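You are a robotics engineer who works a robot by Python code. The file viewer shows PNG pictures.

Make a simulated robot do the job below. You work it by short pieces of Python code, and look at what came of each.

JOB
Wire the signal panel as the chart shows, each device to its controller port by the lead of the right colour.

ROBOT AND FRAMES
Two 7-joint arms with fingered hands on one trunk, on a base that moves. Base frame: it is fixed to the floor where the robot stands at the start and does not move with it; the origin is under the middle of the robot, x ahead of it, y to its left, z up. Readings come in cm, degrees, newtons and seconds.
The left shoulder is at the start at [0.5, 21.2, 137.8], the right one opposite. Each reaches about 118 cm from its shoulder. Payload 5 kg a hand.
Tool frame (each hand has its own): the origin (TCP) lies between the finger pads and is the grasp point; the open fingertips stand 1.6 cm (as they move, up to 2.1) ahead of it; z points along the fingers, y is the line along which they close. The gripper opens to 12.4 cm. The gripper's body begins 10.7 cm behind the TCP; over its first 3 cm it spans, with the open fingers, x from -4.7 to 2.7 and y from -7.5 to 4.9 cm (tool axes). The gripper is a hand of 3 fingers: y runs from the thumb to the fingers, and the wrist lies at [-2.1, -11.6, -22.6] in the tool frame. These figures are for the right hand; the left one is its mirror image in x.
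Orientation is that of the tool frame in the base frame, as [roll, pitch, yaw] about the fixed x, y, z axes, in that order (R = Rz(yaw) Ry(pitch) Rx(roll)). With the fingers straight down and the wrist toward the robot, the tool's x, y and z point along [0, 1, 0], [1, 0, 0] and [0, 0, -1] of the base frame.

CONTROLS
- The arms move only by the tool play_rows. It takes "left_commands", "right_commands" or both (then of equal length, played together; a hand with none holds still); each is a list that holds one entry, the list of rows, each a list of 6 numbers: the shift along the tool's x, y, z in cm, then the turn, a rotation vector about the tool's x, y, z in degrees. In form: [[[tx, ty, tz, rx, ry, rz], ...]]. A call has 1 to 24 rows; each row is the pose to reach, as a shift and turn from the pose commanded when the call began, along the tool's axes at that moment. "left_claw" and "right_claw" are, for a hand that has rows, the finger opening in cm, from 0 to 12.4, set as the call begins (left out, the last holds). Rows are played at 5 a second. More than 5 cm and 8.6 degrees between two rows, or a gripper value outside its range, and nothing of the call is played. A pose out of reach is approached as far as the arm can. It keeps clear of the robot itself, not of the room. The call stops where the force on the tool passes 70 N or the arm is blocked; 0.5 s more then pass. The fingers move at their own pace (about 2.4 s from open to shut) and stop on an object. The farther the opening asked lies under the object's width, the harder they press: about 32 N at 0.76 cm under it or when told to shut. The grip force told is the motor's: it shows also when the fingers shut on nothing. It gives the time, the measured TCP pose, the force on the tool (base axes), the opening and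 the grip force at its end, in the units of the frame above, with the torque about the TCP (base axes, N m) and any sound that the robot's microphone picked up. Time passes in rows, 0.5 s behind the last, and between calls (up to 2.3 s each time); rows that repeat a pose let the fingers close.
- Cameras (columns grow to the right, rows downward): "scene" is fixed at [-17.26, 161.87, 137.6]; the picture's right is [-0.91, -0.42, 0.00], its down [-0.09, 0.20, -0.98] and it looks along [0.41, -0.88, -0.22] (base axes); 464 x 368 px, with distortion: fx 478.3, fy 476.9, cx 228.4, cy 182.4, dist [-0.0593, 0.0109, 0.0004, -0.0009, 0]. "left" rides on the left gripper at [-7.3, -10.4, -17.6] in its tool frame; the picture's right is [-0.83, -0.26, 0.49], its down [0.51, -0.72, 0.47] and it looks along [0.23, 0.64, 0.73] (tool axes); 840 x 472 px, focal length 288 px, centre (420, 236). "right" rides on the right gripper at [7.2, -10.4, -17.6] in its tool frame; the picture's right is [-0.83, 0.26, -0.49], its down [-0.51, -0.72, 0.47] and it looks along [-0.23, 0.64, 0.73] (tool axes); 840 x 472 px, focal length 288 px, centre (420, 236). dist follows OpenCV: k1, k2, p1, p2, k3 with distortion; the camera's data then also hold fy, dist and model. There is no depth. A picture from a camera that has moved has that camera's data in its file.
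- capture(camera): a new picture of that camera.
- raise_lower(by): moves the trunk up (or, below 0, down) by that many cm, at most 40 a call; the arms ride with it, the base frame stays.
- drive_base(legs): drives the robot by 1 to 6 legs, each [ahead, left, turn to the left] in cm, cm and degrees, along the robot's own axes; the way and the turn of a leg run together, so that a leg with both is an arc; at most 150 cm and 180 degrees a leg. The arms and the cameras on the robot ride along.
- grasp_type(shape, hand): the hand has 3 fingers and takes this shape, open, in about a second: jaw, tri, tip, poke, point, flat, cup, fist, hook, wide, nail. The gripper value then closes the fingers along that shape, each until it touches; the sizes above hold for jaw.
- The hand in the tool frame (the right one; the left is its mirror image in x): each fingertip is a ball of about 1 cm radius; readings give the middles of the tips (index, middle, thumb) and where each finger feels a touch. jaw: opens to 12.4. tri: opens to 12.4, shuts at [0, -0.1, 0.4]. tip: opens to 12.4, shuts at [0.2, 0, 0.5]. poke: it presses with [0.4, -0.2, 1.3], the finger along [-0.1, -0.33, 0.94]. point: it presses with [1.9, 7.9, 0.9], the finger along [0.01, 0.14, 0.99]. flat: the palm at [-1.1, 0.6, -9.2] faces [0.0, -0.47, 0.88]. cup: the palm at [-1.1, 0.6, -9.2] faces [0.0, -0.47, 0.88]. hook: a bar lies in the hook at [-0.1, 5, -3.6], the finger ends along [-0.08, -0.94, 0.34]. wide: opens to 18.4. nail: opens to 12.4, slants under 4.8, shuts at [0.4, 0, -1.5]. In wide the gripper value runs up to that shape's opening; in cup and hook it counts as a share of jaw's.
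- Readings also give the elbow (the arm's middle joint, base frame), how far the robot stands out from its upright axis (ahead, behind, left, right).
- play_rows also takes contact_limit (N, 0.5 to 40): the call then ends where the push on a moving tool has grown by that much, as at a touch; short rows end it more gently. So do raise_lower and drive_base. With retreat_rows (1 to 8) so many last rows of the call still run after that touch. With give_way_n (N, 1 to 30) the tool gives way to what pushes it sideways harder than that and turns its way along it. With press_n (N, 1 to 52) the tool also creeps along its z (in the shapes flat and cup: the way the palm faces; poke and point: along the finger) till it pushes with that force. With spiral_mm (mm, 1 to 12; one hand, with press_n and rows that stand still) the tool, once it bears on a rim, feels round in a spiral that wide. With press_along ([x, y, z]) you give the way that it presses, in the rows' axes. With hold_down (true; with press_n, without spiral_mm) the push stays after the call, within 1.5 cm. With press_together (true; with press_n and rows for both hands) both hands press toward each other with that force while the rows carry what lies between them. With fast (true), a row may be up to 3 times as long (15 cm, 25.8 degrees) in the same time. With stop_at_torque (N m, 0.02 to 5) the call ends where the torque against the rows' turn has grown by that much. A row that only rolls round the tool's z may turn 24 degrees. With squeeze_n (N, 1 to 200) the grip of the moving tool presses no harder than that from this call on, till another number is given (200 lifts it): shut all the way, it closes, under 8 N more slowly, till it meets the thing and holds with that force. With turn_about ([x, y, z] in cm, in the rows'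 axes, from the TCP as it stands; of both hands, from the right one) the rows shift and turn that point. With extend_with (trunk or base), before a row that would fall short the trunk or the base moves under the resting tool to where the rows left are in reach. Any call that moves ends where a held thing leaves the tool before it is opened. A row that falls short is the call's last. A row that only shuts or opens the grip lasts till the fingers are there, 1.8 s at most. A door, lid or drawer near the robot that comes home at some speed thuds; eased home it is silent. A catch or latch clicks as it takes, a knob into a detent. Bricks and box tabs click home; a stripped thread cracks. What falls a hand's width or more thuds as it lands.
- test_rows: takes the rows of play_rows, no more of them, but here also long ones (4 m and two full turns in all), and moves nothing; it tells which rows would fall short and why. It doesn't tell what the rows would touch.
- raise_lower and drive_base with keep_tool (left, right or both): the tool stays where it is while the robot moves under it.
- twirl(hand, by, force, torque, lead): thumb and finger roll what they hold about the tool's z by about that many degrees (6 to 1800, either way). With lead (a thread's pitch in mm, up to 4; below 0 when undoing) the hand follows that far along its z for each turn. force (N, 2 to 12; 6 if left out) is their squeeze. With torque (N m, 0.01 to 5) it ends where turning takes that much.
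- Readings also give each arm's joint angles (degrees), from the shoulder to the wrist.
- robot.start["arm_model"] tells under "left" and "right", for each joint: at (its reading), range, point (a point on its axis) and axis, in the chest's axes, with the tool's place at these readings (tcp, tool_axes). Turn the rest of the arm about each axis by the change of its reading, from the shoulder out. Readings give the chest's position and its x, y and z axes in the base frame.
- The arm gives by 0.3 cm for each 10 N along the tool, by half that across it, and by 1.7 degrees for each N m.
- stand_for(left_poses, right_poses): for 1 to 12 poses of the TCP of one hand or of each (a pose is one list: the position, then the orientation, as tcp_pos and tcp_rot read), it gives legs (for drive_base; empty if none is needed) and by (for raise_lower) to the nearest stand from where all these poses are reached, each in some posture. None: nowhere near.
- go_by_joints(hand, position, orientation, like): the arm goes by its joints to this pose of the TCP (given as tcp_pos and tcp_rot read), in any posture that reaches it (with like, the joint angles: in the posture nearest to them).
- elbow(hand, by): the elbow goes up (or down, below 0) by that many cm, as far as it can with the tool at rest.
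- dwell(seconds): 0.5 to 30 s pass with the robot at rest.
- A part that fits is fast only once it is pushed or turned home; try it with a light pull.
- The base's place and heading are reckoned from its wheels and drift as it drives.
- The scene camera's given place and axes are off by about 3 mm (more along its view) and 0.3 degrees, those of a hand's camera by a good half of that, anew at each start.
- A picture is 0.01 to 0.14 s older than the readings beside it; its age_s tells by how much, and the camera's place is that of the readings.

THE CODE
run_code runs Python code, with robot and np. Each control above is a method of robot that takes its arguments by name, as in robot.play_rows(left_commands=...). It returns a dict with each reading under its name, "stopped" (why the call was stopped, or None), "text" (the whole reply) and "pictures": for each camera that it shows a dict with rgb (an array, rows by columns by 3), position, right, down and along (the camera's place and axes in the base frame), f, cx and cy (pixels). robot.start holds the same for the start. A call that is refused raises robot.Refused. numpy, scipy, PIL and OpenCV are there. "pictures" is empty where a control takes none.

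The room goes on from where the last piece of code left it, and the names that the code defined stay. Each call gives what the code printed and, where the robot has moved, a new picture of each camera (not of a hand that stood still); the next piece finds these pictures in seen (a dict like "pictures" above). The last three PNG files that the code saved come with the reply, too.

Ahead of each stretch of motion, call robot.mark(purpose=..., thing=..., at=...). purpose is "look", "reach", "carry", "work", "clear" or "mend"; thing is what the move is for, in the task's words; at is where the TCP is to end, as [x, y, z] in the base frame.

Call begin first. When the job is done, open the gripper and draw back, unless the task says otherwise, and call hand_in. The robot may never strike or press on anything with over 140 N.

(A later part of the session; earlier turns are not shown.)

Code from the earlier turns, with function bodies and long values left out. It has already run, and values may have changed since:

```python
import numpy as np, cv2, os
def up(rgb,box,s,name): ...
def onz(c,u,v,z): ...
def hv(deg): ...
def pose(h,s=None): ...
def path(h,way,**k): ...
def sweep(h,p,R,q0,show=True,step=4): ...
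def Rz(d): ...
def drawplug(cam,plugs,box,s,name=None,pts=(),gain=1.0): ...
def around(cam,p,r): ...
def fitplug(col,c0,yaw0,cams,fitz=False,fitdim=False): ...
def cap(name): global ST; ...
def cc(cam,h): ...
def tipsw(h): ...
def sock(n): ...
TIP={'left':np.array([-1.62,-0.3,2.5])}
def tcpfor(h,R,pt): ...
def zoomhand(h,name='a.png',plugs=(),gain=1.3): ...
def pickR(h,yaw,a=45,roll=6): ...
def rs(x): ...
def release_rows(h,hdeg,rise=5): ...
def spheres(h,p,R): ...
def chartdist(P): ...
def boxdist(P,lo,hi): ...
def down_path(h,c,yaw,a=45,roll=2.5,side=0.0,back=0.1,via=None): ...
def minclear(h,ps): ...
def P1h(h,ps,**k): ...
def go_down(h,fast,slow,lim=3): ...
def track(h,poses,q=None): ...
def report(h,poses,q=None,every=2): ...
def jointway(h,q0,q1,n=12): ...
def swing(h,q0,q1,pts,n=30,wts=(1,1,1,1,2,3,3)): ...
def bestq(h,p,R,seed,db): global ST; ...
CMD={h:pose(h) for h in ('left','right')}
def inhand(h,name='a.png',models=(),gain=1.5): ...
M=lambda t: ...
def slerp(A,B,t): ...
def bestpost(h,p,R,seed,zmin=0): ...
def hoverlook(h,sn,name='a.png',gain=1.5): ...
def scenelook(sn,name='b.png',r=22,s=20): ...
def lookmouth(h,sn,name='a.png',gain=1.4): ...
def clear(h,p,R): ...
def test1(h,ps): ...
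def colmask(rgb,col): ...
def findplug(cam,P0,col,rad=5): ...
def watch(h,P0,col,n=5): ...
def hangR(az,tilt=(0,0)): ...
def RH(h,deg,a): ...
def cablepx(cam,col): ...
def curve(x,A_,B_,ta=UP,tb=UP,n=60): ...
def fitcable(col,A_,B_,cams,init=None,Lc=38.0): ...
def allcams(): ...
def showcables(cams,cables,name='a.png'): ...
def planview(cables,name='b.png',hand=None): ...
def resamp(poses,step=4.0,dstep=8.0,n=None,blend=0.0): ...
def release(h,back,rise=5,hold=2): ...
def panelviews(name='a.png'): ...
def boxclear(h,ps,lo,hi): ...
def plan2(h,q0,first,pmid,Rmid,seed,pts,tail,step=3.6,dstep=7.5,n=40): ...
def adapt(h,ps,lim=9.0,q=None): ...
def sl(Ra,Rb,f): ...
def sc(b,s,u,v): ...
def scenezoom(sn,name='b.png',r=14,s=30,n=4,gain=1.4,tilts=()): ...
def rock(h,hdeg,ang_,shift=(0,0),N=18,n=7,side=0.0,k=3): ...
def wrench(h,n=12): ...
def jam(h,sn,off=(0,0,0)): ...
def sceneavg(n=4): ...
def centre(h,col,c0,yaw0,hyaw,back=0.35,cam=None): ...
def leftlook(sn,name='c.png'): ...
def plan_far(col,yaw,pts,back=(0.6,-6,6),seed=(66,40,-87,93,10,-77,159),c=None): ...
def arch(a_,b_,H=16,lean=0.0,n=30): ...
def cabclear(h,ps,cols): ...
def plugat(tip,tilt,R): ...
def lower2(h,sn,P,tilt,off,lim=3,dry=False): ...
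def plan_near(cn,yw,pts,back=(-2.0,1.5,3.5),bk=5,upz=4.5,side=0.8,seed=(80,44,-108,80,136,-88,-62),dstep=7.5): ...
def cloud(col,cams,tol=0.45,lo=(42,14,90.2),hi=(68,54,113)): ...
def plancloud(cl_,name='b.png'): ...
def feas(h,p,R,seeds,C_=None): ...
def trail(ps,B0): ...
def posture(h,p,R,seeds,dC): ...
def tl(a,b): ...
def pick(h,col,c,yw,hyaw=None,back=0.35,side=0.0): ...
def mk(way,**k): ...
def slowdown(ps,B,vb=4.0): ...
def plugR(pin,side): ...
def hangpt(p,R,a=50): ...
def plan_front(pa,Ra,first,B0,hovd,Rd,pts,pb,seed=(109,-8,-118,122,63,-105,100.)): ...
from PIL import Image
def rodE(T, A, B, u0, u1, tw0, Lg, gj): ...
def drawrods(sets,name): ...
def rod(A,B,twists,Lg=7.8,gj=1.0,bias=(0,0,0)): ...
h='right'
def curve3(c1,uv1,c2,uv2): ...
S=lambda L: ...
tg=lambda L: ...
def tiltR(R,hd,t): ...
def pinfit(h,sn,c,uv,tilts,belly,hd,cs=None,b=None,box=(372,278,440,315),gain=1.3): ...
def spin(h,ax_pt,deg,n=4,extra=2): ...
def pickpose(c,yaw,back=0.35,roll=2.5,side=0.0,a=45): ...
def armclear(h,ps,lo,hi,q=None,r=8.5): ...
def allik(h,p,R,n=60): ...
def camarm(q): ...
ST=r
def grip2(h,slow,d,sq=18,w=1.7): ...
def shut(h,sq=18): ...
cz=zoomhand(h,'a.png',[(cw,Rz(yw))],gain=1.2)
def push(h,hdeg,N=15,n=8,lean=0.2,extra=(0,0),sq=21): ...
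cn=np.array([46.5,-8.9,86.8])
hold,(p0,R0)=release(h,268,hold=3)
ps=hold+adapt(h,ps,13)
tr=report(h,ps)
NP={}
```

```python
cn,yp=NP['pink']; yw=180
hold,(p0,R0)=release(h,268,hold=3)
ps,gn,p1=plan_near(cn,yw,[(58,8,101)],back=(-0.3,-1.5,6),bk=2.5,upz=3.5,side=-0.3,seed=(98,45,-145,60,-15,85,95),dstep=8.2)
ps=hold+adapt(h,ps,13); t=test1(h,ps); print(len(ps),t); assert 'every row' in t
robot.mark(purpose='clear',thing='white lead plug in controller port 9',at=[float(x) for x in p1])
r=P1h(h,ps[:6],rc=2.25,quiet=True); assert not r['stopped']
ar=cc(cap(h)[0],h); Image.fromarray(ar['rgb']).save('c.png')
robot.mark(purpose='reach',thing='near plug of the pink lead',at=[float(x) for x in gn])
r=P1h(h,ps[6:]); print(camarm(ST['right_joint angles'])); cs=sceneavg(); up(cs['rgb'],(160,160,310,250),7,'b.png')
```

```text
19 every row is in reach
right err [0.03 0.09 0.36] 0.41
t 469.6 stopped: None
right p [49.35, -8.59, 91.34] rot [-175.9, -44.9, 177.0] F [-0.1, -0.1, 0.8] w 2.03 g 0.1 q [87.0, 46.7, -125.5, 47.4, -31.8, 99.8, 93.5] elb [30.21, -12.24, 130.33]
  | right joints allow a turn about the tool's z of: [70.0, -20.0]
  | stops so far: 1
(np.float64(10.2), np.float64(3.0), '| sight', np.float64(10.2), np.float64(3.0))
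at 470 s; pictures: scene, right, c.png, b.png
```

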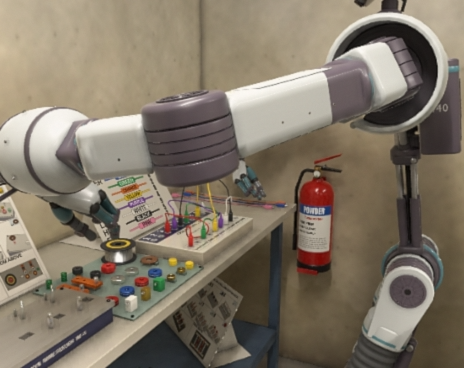

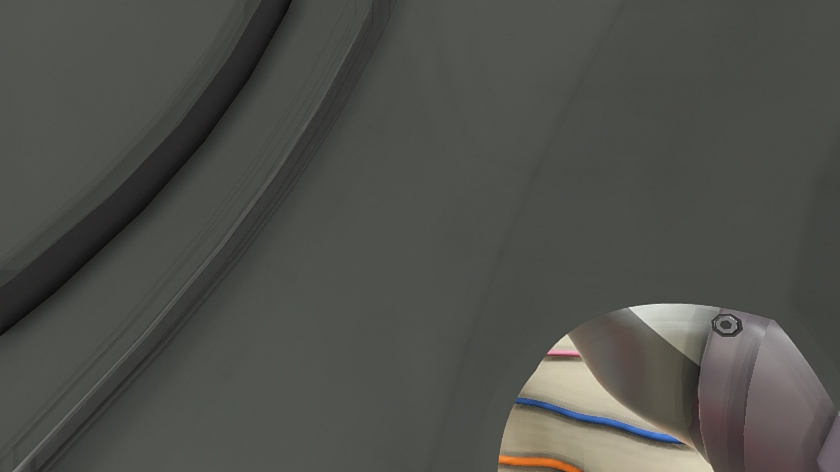

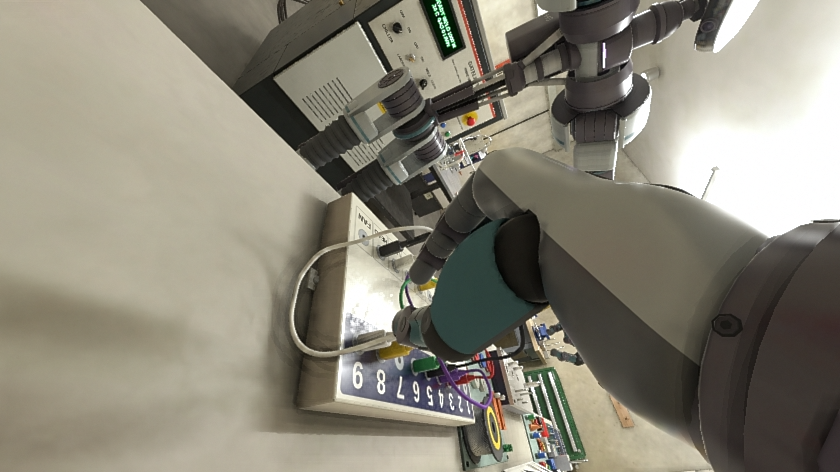

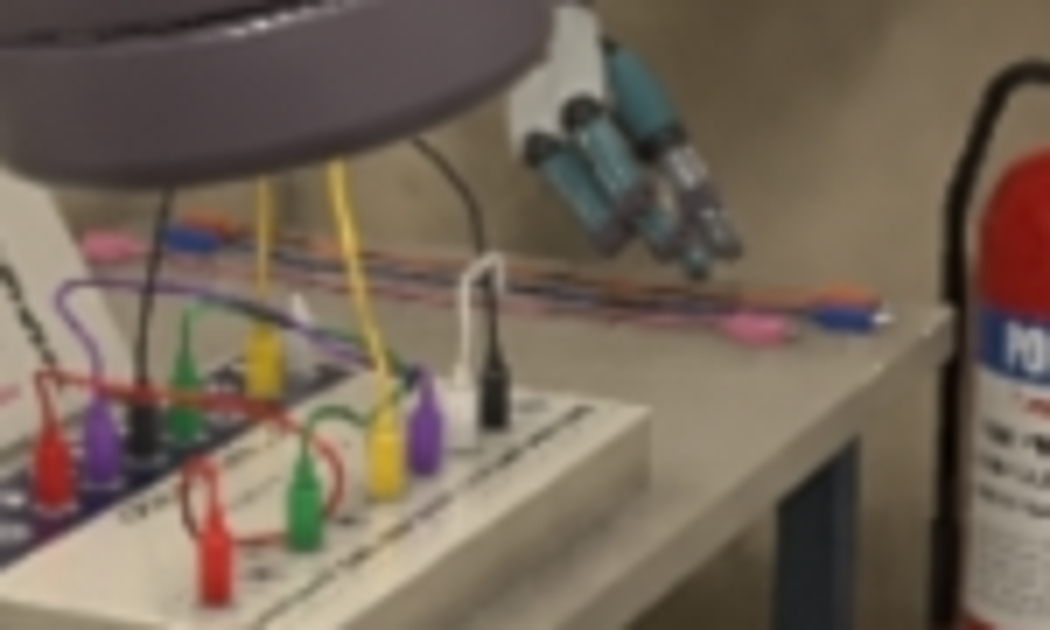

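```python
yw=178; fast,slow=down_path(h,cn,yw,back=0.35,roll=2.0); t=test1(h,fast+slow); print(t,minclear(h,fast+slow)); assert 'every row' in t
r=P1h(h,fast,rc=2.4); assert not r['stopped']
t_=np.array(tipsw(h)); dm=(t_[0]+t_[2])/2-cn+0.35*hv(yw); print(t_[[0,2]],dm)
cs=sceneavg(6); drawplug(cs,[(cn,Rz(yp))],around(cs,cn+[0,0,1],14),30,'b.png',pts=t_[[0,2]],gain=1.3)
```

```text
every row is in reach {'chart': (25.2, 16, 6), 'wall': (22.3, 22, 0), 'panel': (19.2, 11, 0), 'table': (-0.5, 6, 7)}
right err [-0.04  0.03  0.02] 0.23
t 470.4 stopped: None
right p [47.14, -8.97, 88.41] rot [-177.4, -45.0, 176.0] F [-0.5, 0.1, 0.0] w 2.14 g 0.0 q [84.3, 48.4, -124.8, 48.4, -30.9, 97.4, 92.5] elb [28.81, -13.41, 128.73]
  | right joints allow a turn about the tool's z of: [70.0, -20.0]
  | stops so far: 1
[[ 46.76  -6.74  88.05]
 [ 46.76 -11.24  88.16]] [-0.    0.15  1.21]
at 470 s; pictures: scene, right, b.png
```

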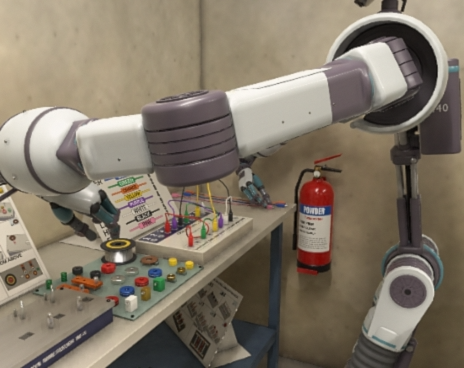

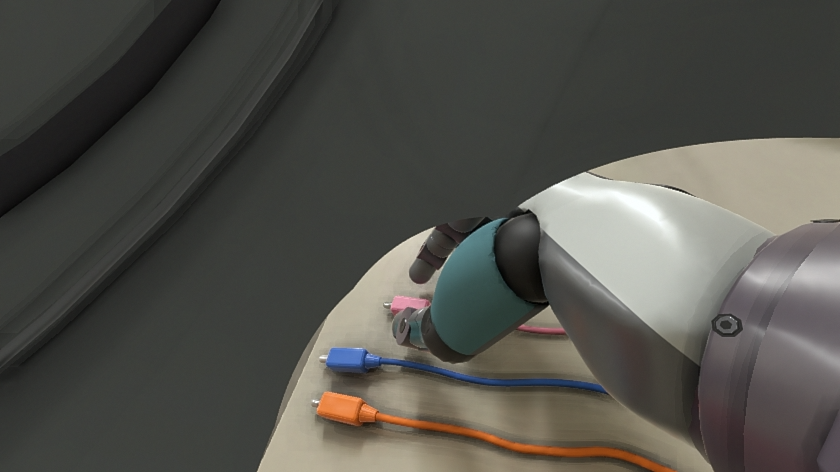

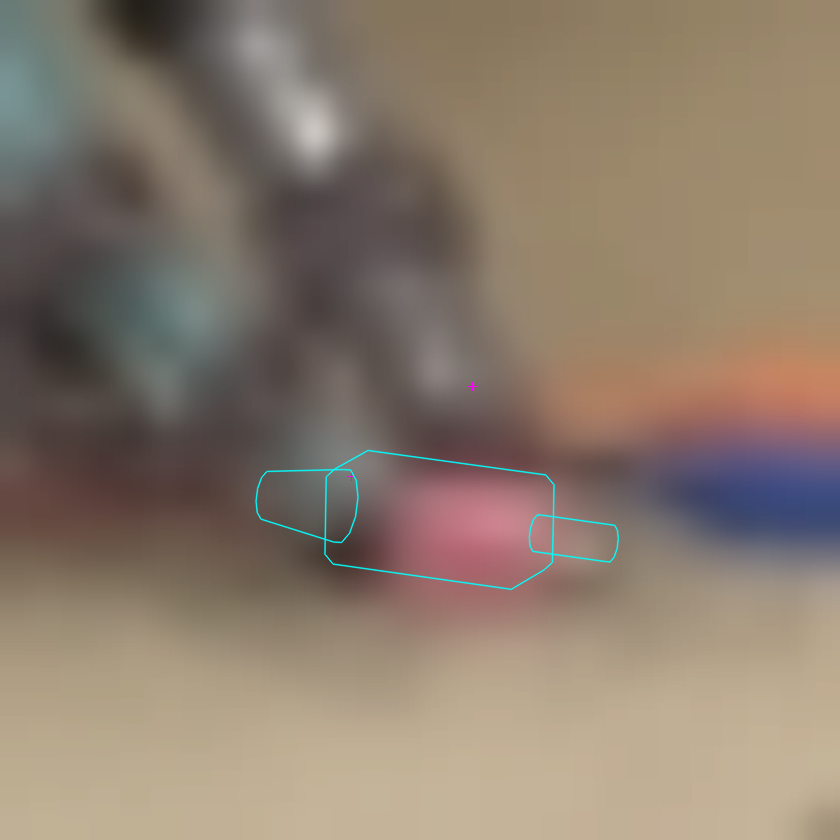

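```python
cz=zoomhand(h,'a.png',[(cn,Rz(yp))],gain=1.1); c2,y2,d=centre(h,'pink',cn,yp,yw,cam=cz)
for col in ('blue','orange'):
    c_,y_=NP[col]
    for _ in range(2): c_,y_,_d=fitplug(col,c_,y_,[cz])
    print(col,c_,y_)
```

```text
plug [45.92 -9.21 86.9 ] 181.40554036542727 shift [-0.49 -0.21  0.  ] along/side 0.4858881597813248 0.23132990284902974
blue [ 42.58 -13.85  86.9 ] 184.71803213765898
orange [ 43.45 -16.86  86.9 ] 180.0845803582006
at 470 s; pictures: a.png
```

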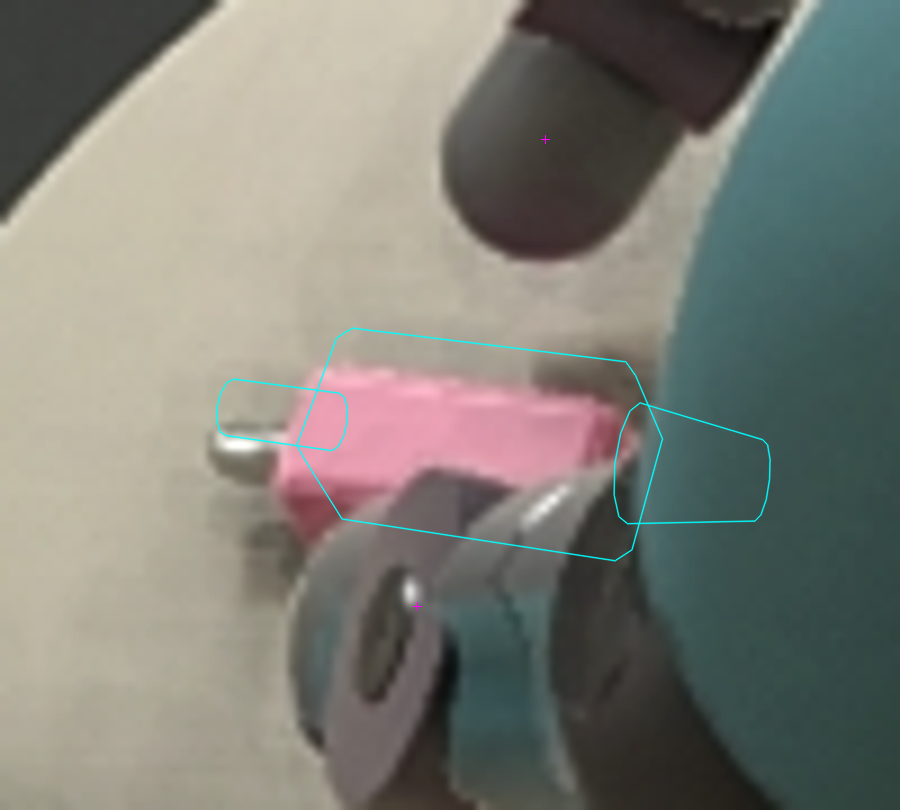

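```python
cw=cn+np.array([-0.15,-0.3,-0.15])
t_=grip2(h,slow,np.array([-0.15,-0.3,0]))
cz=zoomhand(h,'a.png',[(cw,Rz(yp))],gain=1.1)
tt=ST.get('right_touch'); p,R=pose(h); print([None if x is None else np.round(p+R@np.array(x),2) for x in tt] if tt else None)
if t_[0][2]<87.35 and t_[2][2]<87.5: r=shut(h,18)
cz=zoomhand(h,'b.png',[(cw,Rz(yp))],gain=1.1)
```

```text
touch [[ 46.54  -7.21  87.21]
 [ 46.68 -11.41  87.32]] None
narrow [[ 46.66  -7.45  87.22]
 [ 46.65 -11.1   87.33]] [None, None, [-0.7, -2.05, 1.54]] 1.61 [2.4, -0.2, 4.3]
[None, None, array([ 46.46, -11.37,  85.95])]
right err [-0.05 -0.07  0.04] 0.22
t 475.0 stopped: None
right p [47.08, -9.36, 87.51] rot [-177.3, -44.9, 175.9] F [-0.7, 0.3, 2.6] w 0.67 g 17.8 q [83.1, 47.8, -124.5, 46.8, -31.0, 97.6, 91.6] elb [29.05, -12.75, 128.2]
  | left_mean force: [0.11, 0.1, 0.14]
  | right_mean force: [0.36, -0.74, 3.36]
  | right_touch: [[0.35, 0.66, 0.47], -, [0.05, -0.84, 0.66]]
  | right joints allow a turn about the tool's z of: [70.0, -20.0]
  | stops so far: 1
[[0.4, 1.3, 0.6], [-1.32, -0.42, -6.91], [0.08, -1.6, 0.36]] [[ 46.42  -8.04  87.32]
 [ 46.71 -10.95  87.37]]
at 475 s; pictures: scene, right, a.png, b.png
```

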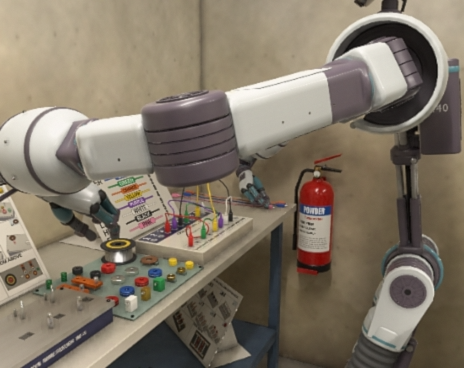

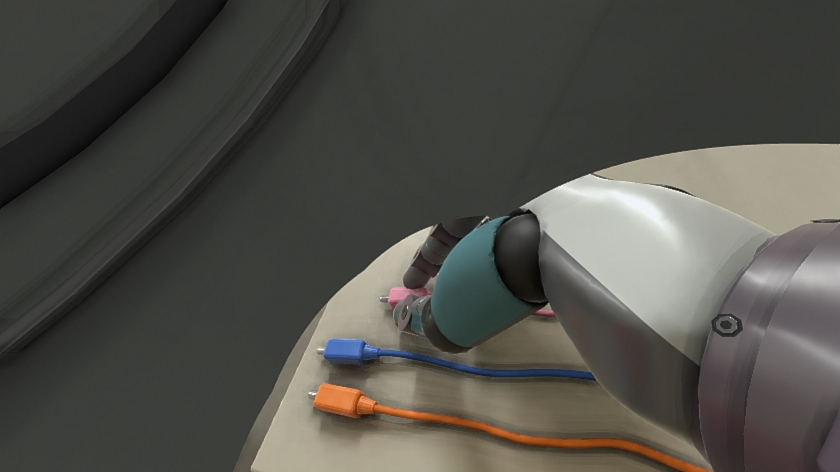

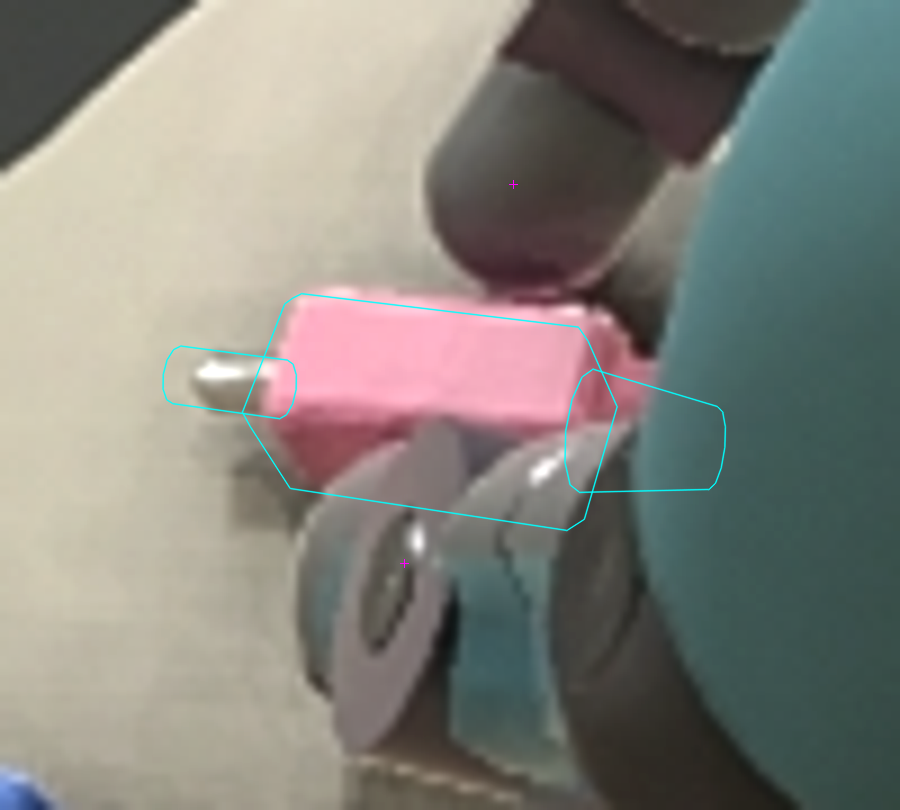

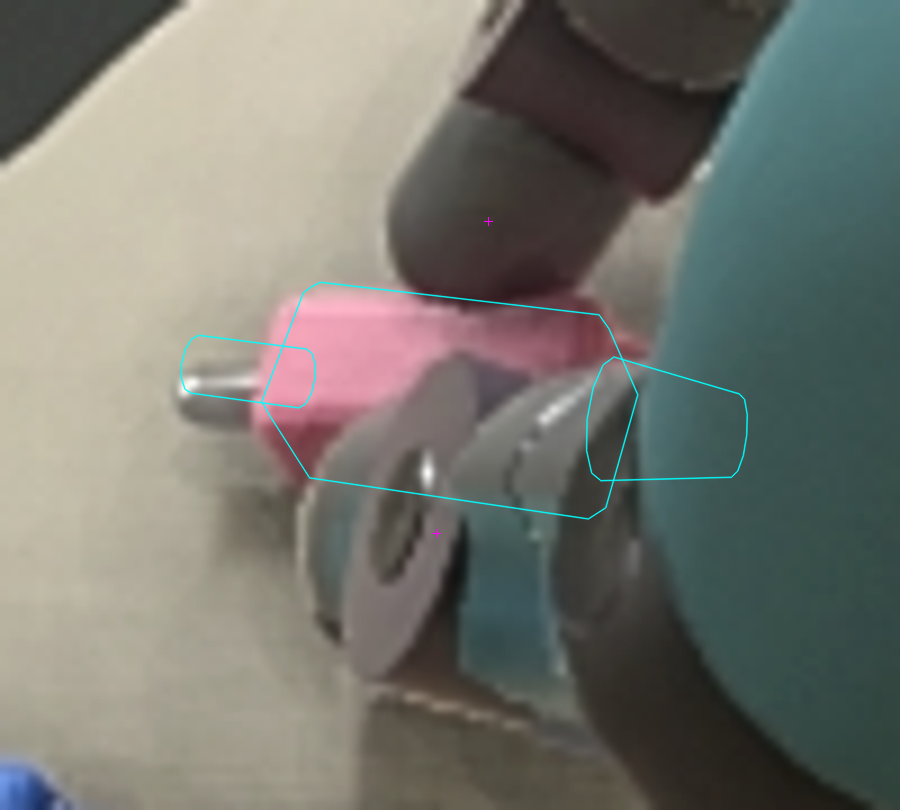

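```python
p,R=CMD[h]; TIP[h]=np.array([1.75,-0.55,2.7]); HD=235
Rd=tiltR(RH(h,HD,45),HD,8); hovd=tcpfor(h,Rd,sock('d9')+[0,-0.2,1.7]); print(hovd)
Ry=lambda y_,f:sl(pickR(h,y_,45,2),RH(h,y_,45),f)
way=[(p+[-0.3,0,3.5],R),(np.array([43,-6,108.]),Ry(187,0.0)),(np.array([36,2,126.]),Ry(200,0.1)),(np.array([28.5,9,127.5]),Ry(215,0.2)),(np.array([28,12,113.]),Ry(228,0.35)),(np.array([33,13,100.]),Ry(235,0.7)),(np.array([41,15,96.]),Rd),(hovd,Rd)]
ps=adapt(h,path(h,way,step=4.2,dstep=7.5,blend=3),11); B0=(89.4,-9.3,86.8); ps=slowdown(ps,trail(ps,B0),3.4); tr=track(h,ps); B=trail(ps,B0)
for i,t in enumerate(tr):
    if i%2==0 or not t['ok']: print(i,t['ok'],np.round(ps[i][0]),np.round(t['q']),round(t['dq']),'E',np.round(t['E']),'W',np.round(t['W']),'B',np.round(B[i]))
print(len(ps),test1(h,ps[:24]),'|',test1(h,ps[1::2]),minclear(h,ps))
```

```text
[47.16 19.28 94.89]
0 True [47. -9. 89.] [  86.   50. -125.   51.  -32.   97.   93.] 4 E [ 28. -14. 130.] W [ 64. -21. 104.] B [89. -9. 87.]
2 True [45. -8. 97.] [  95.   55. -126.   64.  -35.   98.   99.] 6 E [ 26. -17. 135.] W [ 63. -19. 112.] B [89. -9. 87.]
4 True [ 44.  -7. 103.] [ 101.   59. -126.   72.  -37.  100.  104.] 4 E [ 23. -19. 138.] W [ 62. -17. 117.] B [83. -9. 87.]
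6 True [ 43.  -6. 108.] [ 107.   62. -125.   79.  -39.  102.  108.] 4 E [ 21. -20. 141.] W [ 61. -15. 123.] B [78. -8. 87.]
8 True [ 41.  -4. 113.] [ 113.   65. -124.   88.  -40.  103.  111.] 4 E [ 19. -22. 143.] W [ 59. -11. 129.] B [72. -7. 87.]
10 True [ 39.  -2. 117.] [ 117.   67. -123.   93.  -40.  104.  114.] 2 E [ 17. -22. 144.] W [ 58.  -9. 133.] B [66. -6. 87.]
12 True [ 38.  -1. 120.] [ 120.   68. -122.   97.  -39.  105.  116.] 2 E [ 16. -23. 144.] W [ 57.  -7. 137.] B [60. -4. 87.]
14 True [ 37.   0. 122.] [ 122.   69. -121.  100.  -39.  106.  117.] 2 E [ 15. -23. 145.] W [ 55.  -5. 139.] B [53. -1. 87.]
16 True [ 36.   2. 124.] [ 124.   69. -120.  103.  -38.  106.  119.] 2 E [ 15. -23. 146.] W [ 54.  -4. 142.] B [43.  4. 87.]
18 True [ 34.   4. 126.] [ 126.   70. -118.  109.  -37.  106.  119.] 3 E [ 14. -23. 146.] W [ 52.  -1. 144.] B [41.  7. 89.]
20 True [ 30.   8. 126.] [ 127.   71. -116.  118.  -38.  103.  117.] 5 E [ 13. -24. 146.] W [ 47.   5. 146.] B [36. 11. 90.]
22 True [ 28.  10. 121.] [ 124.   71. -116.  125.  -44.   96.  109.] 5 E [ 13. -24. 145.] W [ 43.   8. 142.] B [34. 15. 86.]
24 True [ 28.  12. 114.] [ 118.   72. -118.  128.  -52.   88.   98.] 6 E [ 13. -24. 143.] W [ 41.   9. 135.] B [33. 17. 79.]
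26 True [ 30.  12. 107.] [ 112.   75. -119.  128.  -58.   78.   84.] 8 E [ 11. -25. 141.] W [ 40.   7. 130.] B [34. 18. 74.]
28 True [ 32.  13. 102.] [ 107.   78. -120.  126.  -59.   69.   66.] 9 E [  9. -26. 139.] W [ 40.   3. 125.] B [36. 18. 69.]
30 True [36. 14. 99.] [ 100.   78. -120.  119.  -51.   61.   47.] 10 E [  9. -26. 137.] W [ 41.  -0. 119.] B [39. 18. 66.]
32 True [40. 15. 97.] [  93.   75. -118.  111.  -36.   58.   26.] 10 E [ 11. -25. 136.] W [ 43.  -4. 114.] B [39. 18. 87.]
34 True [46. 18. 95.] [  89.   67. -115.  103.  -27.   57.   18.] 5 E [ 17. -23. 134.] W [ 49.  -2. 111.] B [39. 18. 87.]
36 every row is in reach | every row is in reach {'chart': (23.8, 0, 35), 'wall': (23.5, 22, 0), 'panel': (3.0, 0, 35), 'table': (1.9, 6, 0)}
at 475 s; pictures: scene
```

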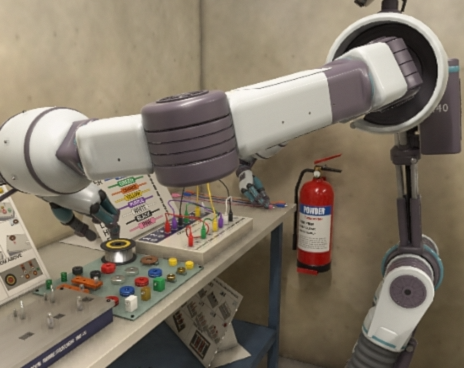

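```python
robot.mark(purpose='carry',thing='pink lead plug to FAN socket',at=[float(x) for x in hovd-[0,0,2.7]])
def gap(h): t=np.array(ST[h+'_fingertips']); return np.linalg.norm(t[0]-t[2])-2
r=P1h(h,[(p+[0,0,0.5],R)]+ps[:20],quiet=True); print(r['stopped'],gap(h),r['right_finger_force'],r.get('right_touch'),r['right_elbow'])
cs=sceneavg(2); Image.fromarray(cs['rgb']).resize((928,736),Image.LANCZOS).save('c.png'); assert not r['stopped'] and gap(h)>0.55
t=test1(h,ps[20:32]); print(t); assert 'every row' in t
r=P1h(h,ps[20:32]); print(gap(h))
cs=sceneavg(); up(cs['rgb'],(180,170,320,340),6,'b.png'); inhand(h,'a.png',gain=1.1)
```

```text
None 0.9207704463035098 8.1 [[0.33, 0.72, 0.51], None, [0.23, -0.72, 0.43]] [13.08, -23.32, 146.11]
every row is in reach
right err [0.1  0.   0.17] 0.11
t 484.4 stopped: None
right p [37.67, 14.15, 97.89] rot [174.9, 33.3, -128.5] F [0.5, 0.0, 0.6] w 0.7 g 8.1 q [95.2, 77.1, -116.8, 115.3, -44.3, 59.4, 36.8] elb [9.76, -25.43, 136.18]
  | right_touch: [[0.35, 0.7, 0.55], -, [0.19, -0.67, 0.41]]
  | right joints allow a turn about the tool's z of: [100.0, -140.0]
  | stops so far: 1
0.9207704463035098
at 485 s; pictures: scene, right, c.png, b.png, a.png
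```

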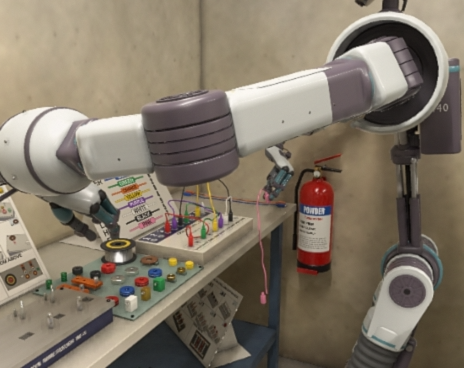

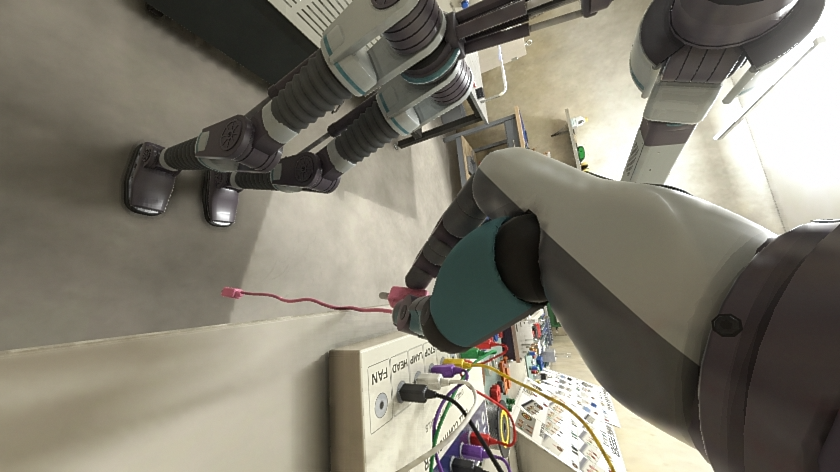

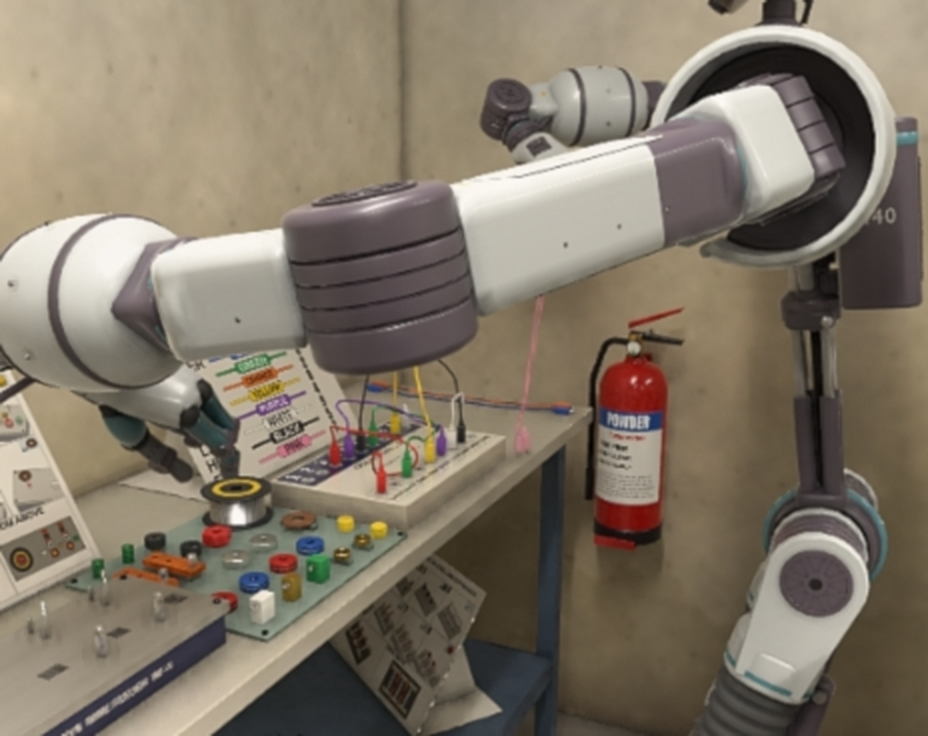

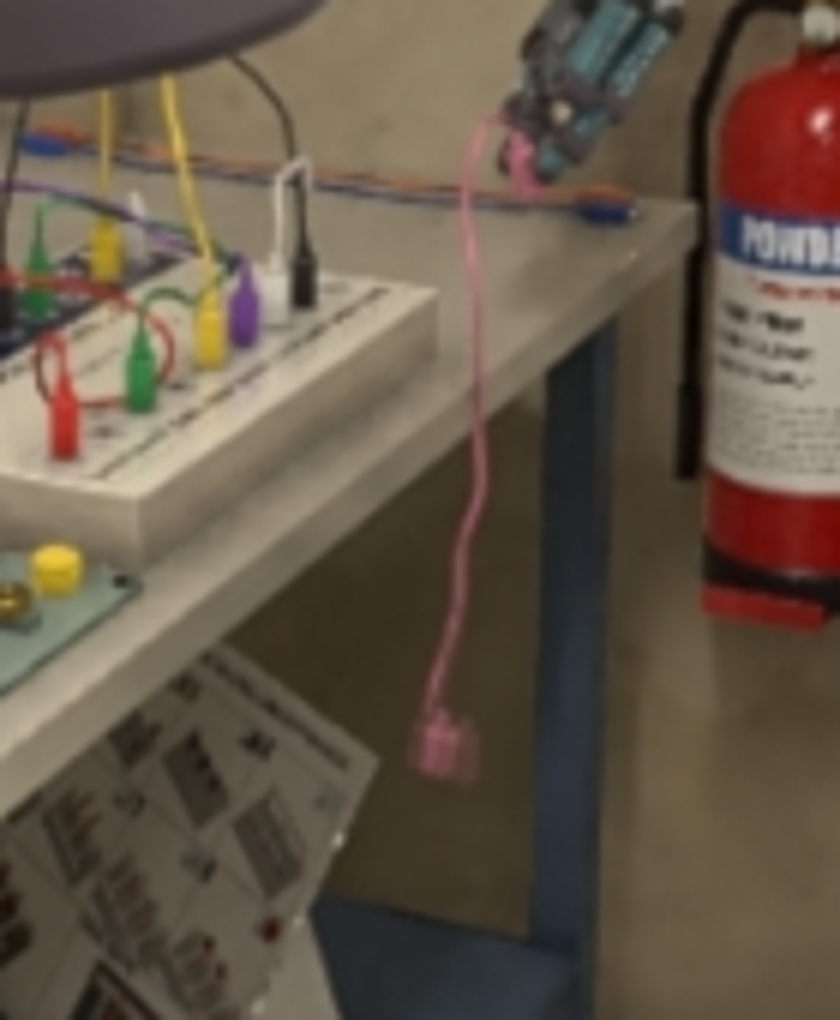

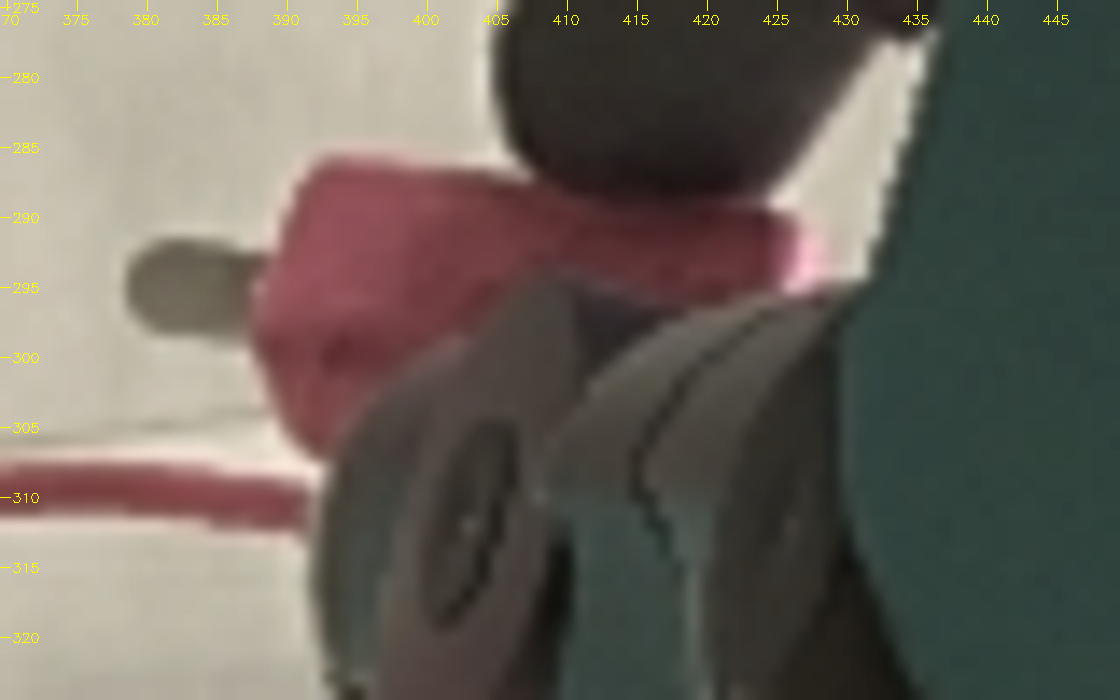

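```python
ps_=path(h,[(np.array([40.5,20,96.5]),Rd),(np.array([44.5,20.7,95.3]),Rd),(hovd,Rd)],step=2.6,dstep=7,blend=1.5); t=test1(h,ps_); print(len(ps_),t,minclear(h,ps_),cabclear(h,ps_,['black'])); assert 'every row' in t
r=P1h(h,ps_+[ps_[-1]]); print(r['right_fingertips'],r.get('right_touch'))
cam,c=hoverlook(h,'d9',gain=1.1); cs,b=scenezoom('d9',gain=1.3)
```

```text
7 every row is in reach {'chart': (23.8, 0, 6), 'wall': (37.3, 22, 6), 'panel': (3.0, 0, 6), 'table': (7.0, 0, 6)} [11.2, 8.9, 6.8, 4.8, 3.4, 2.9, 2.6]
right err [0.14 0.21 0.02] 0.12
t 489.4 stopped: None
right p [47.3, 19.49, 94.91] rot [168.9, 44.5, -132.8] F [-0.1, 0.1, -1.1] w 0.76 g 8.6 q [88.0, 64.9, -113.9, 100.6, -26.5, 57.1, 18.1] elb [18.58, -21.42, 132.97]
  | right_touch: [[0.24, 0.62, 0.48], -, [0.17, -0.79, 0.44]]
  | right joints allow a turn about the tool's z of: [160.0, -160.0]
  | stops so far: 1
[[0.23, 1.35, 0.51], [-1.25, -0.31, -7.19], [0.15, -1.63, 0.36]] [[0.24, 0.62, 0.48], None, [0.17, -0.79, 0.44]]
reloc [('c7', [0.21, -0.13]), ('d9', [0.12, -0.17])] [-0.08  0.24 -0.04 -0.    0.04  0.11] 0.11184279703502398
at 490 s; pictures: scene, right, a.png, b.png
```

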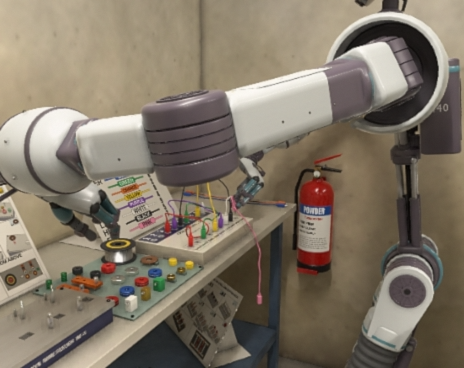

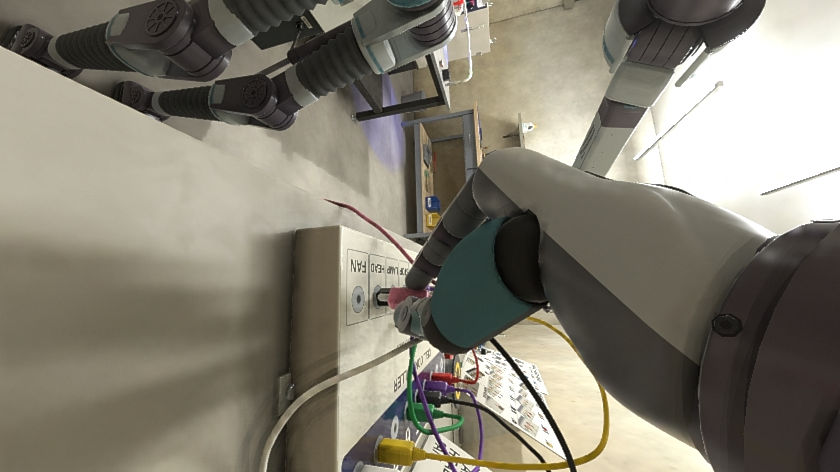

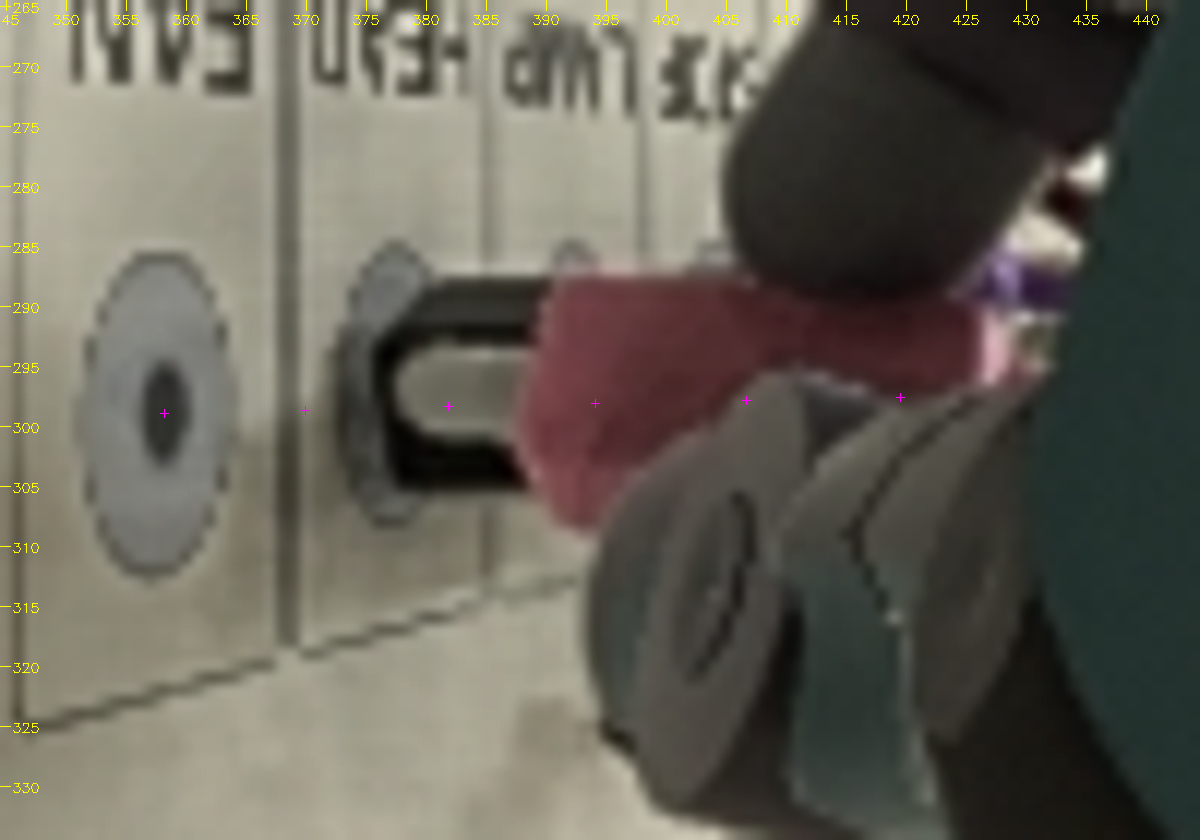

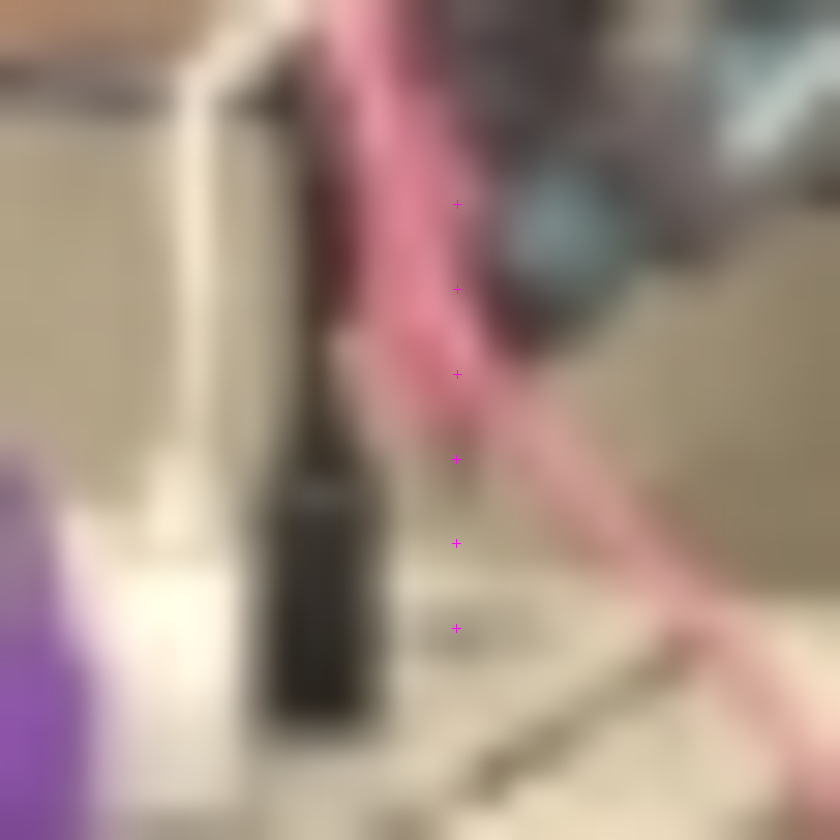

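```python
o_,off=pinfit(h,'d9',c,(378.2,297.2),[(3,0),(3,4),(3,8)],[0.55,0.55,0.55],235,cs,b,box=(352,280,440,316))
```

```text
(3, 0) 0.55 pin [-0.09  0.3   1.56] len 2.86 miss [ 0. -0. -0.]
(3, 4) 0.55 pin [-0.09  0.11  1.65] len 2.78 miss [-0.01  0.    0.  ]
(3, 8) 0.55 pin [-0.1  -0.07  1.73] len 2.72 miss [-0.02  0.    0.  ]
mid [-0.26 -0.15  4.42] off [-0.09  0.24 -0.04]
at 492 s; pictures: a.png, b.png
```

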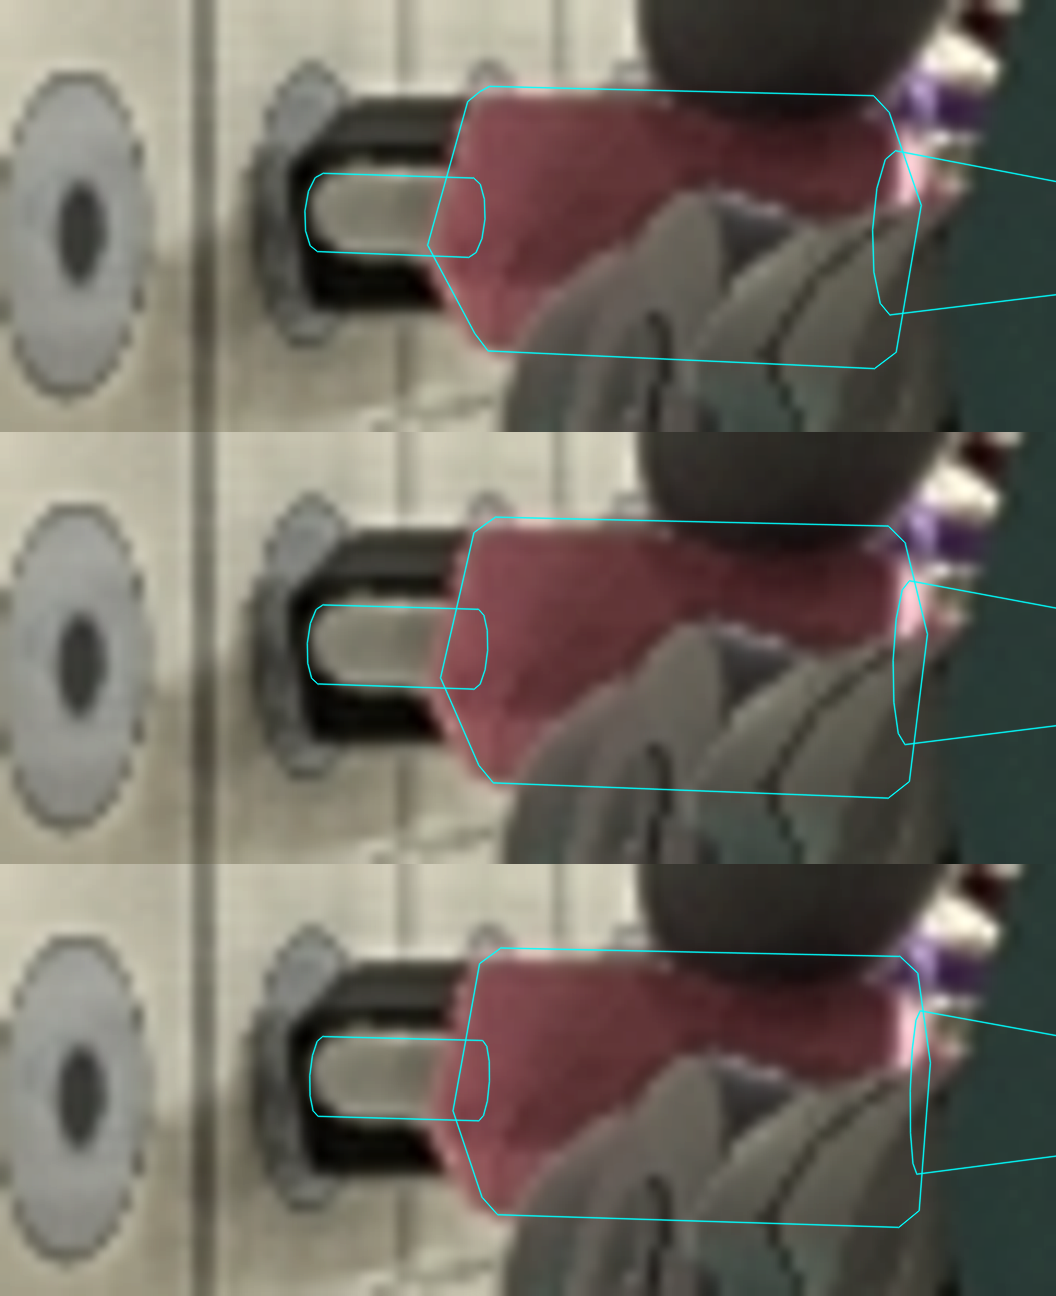

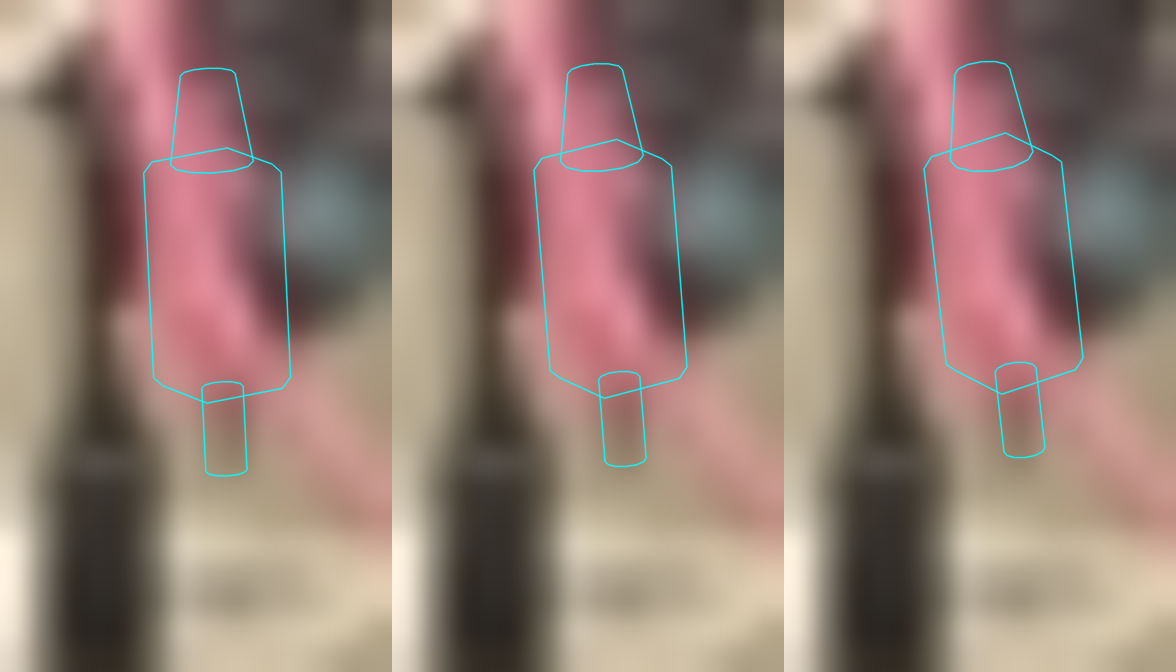

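```python
import inspect
cam,c=hoverlook(h,'d9'); cs,b=scenezoom('d9')
Image.fromarray(np.asarray(cap('right')[0]['rgb'])).save('c.png')
```

```text
reloc [('c7', [0.22, -0.13]), ('d9', [0.12, -0.17])] [-0.07  0.25 -0.04 -0.    0.04  0.11] 0.1157790860517025
at 496 s; pictures: a.png, b.png, c.png
```

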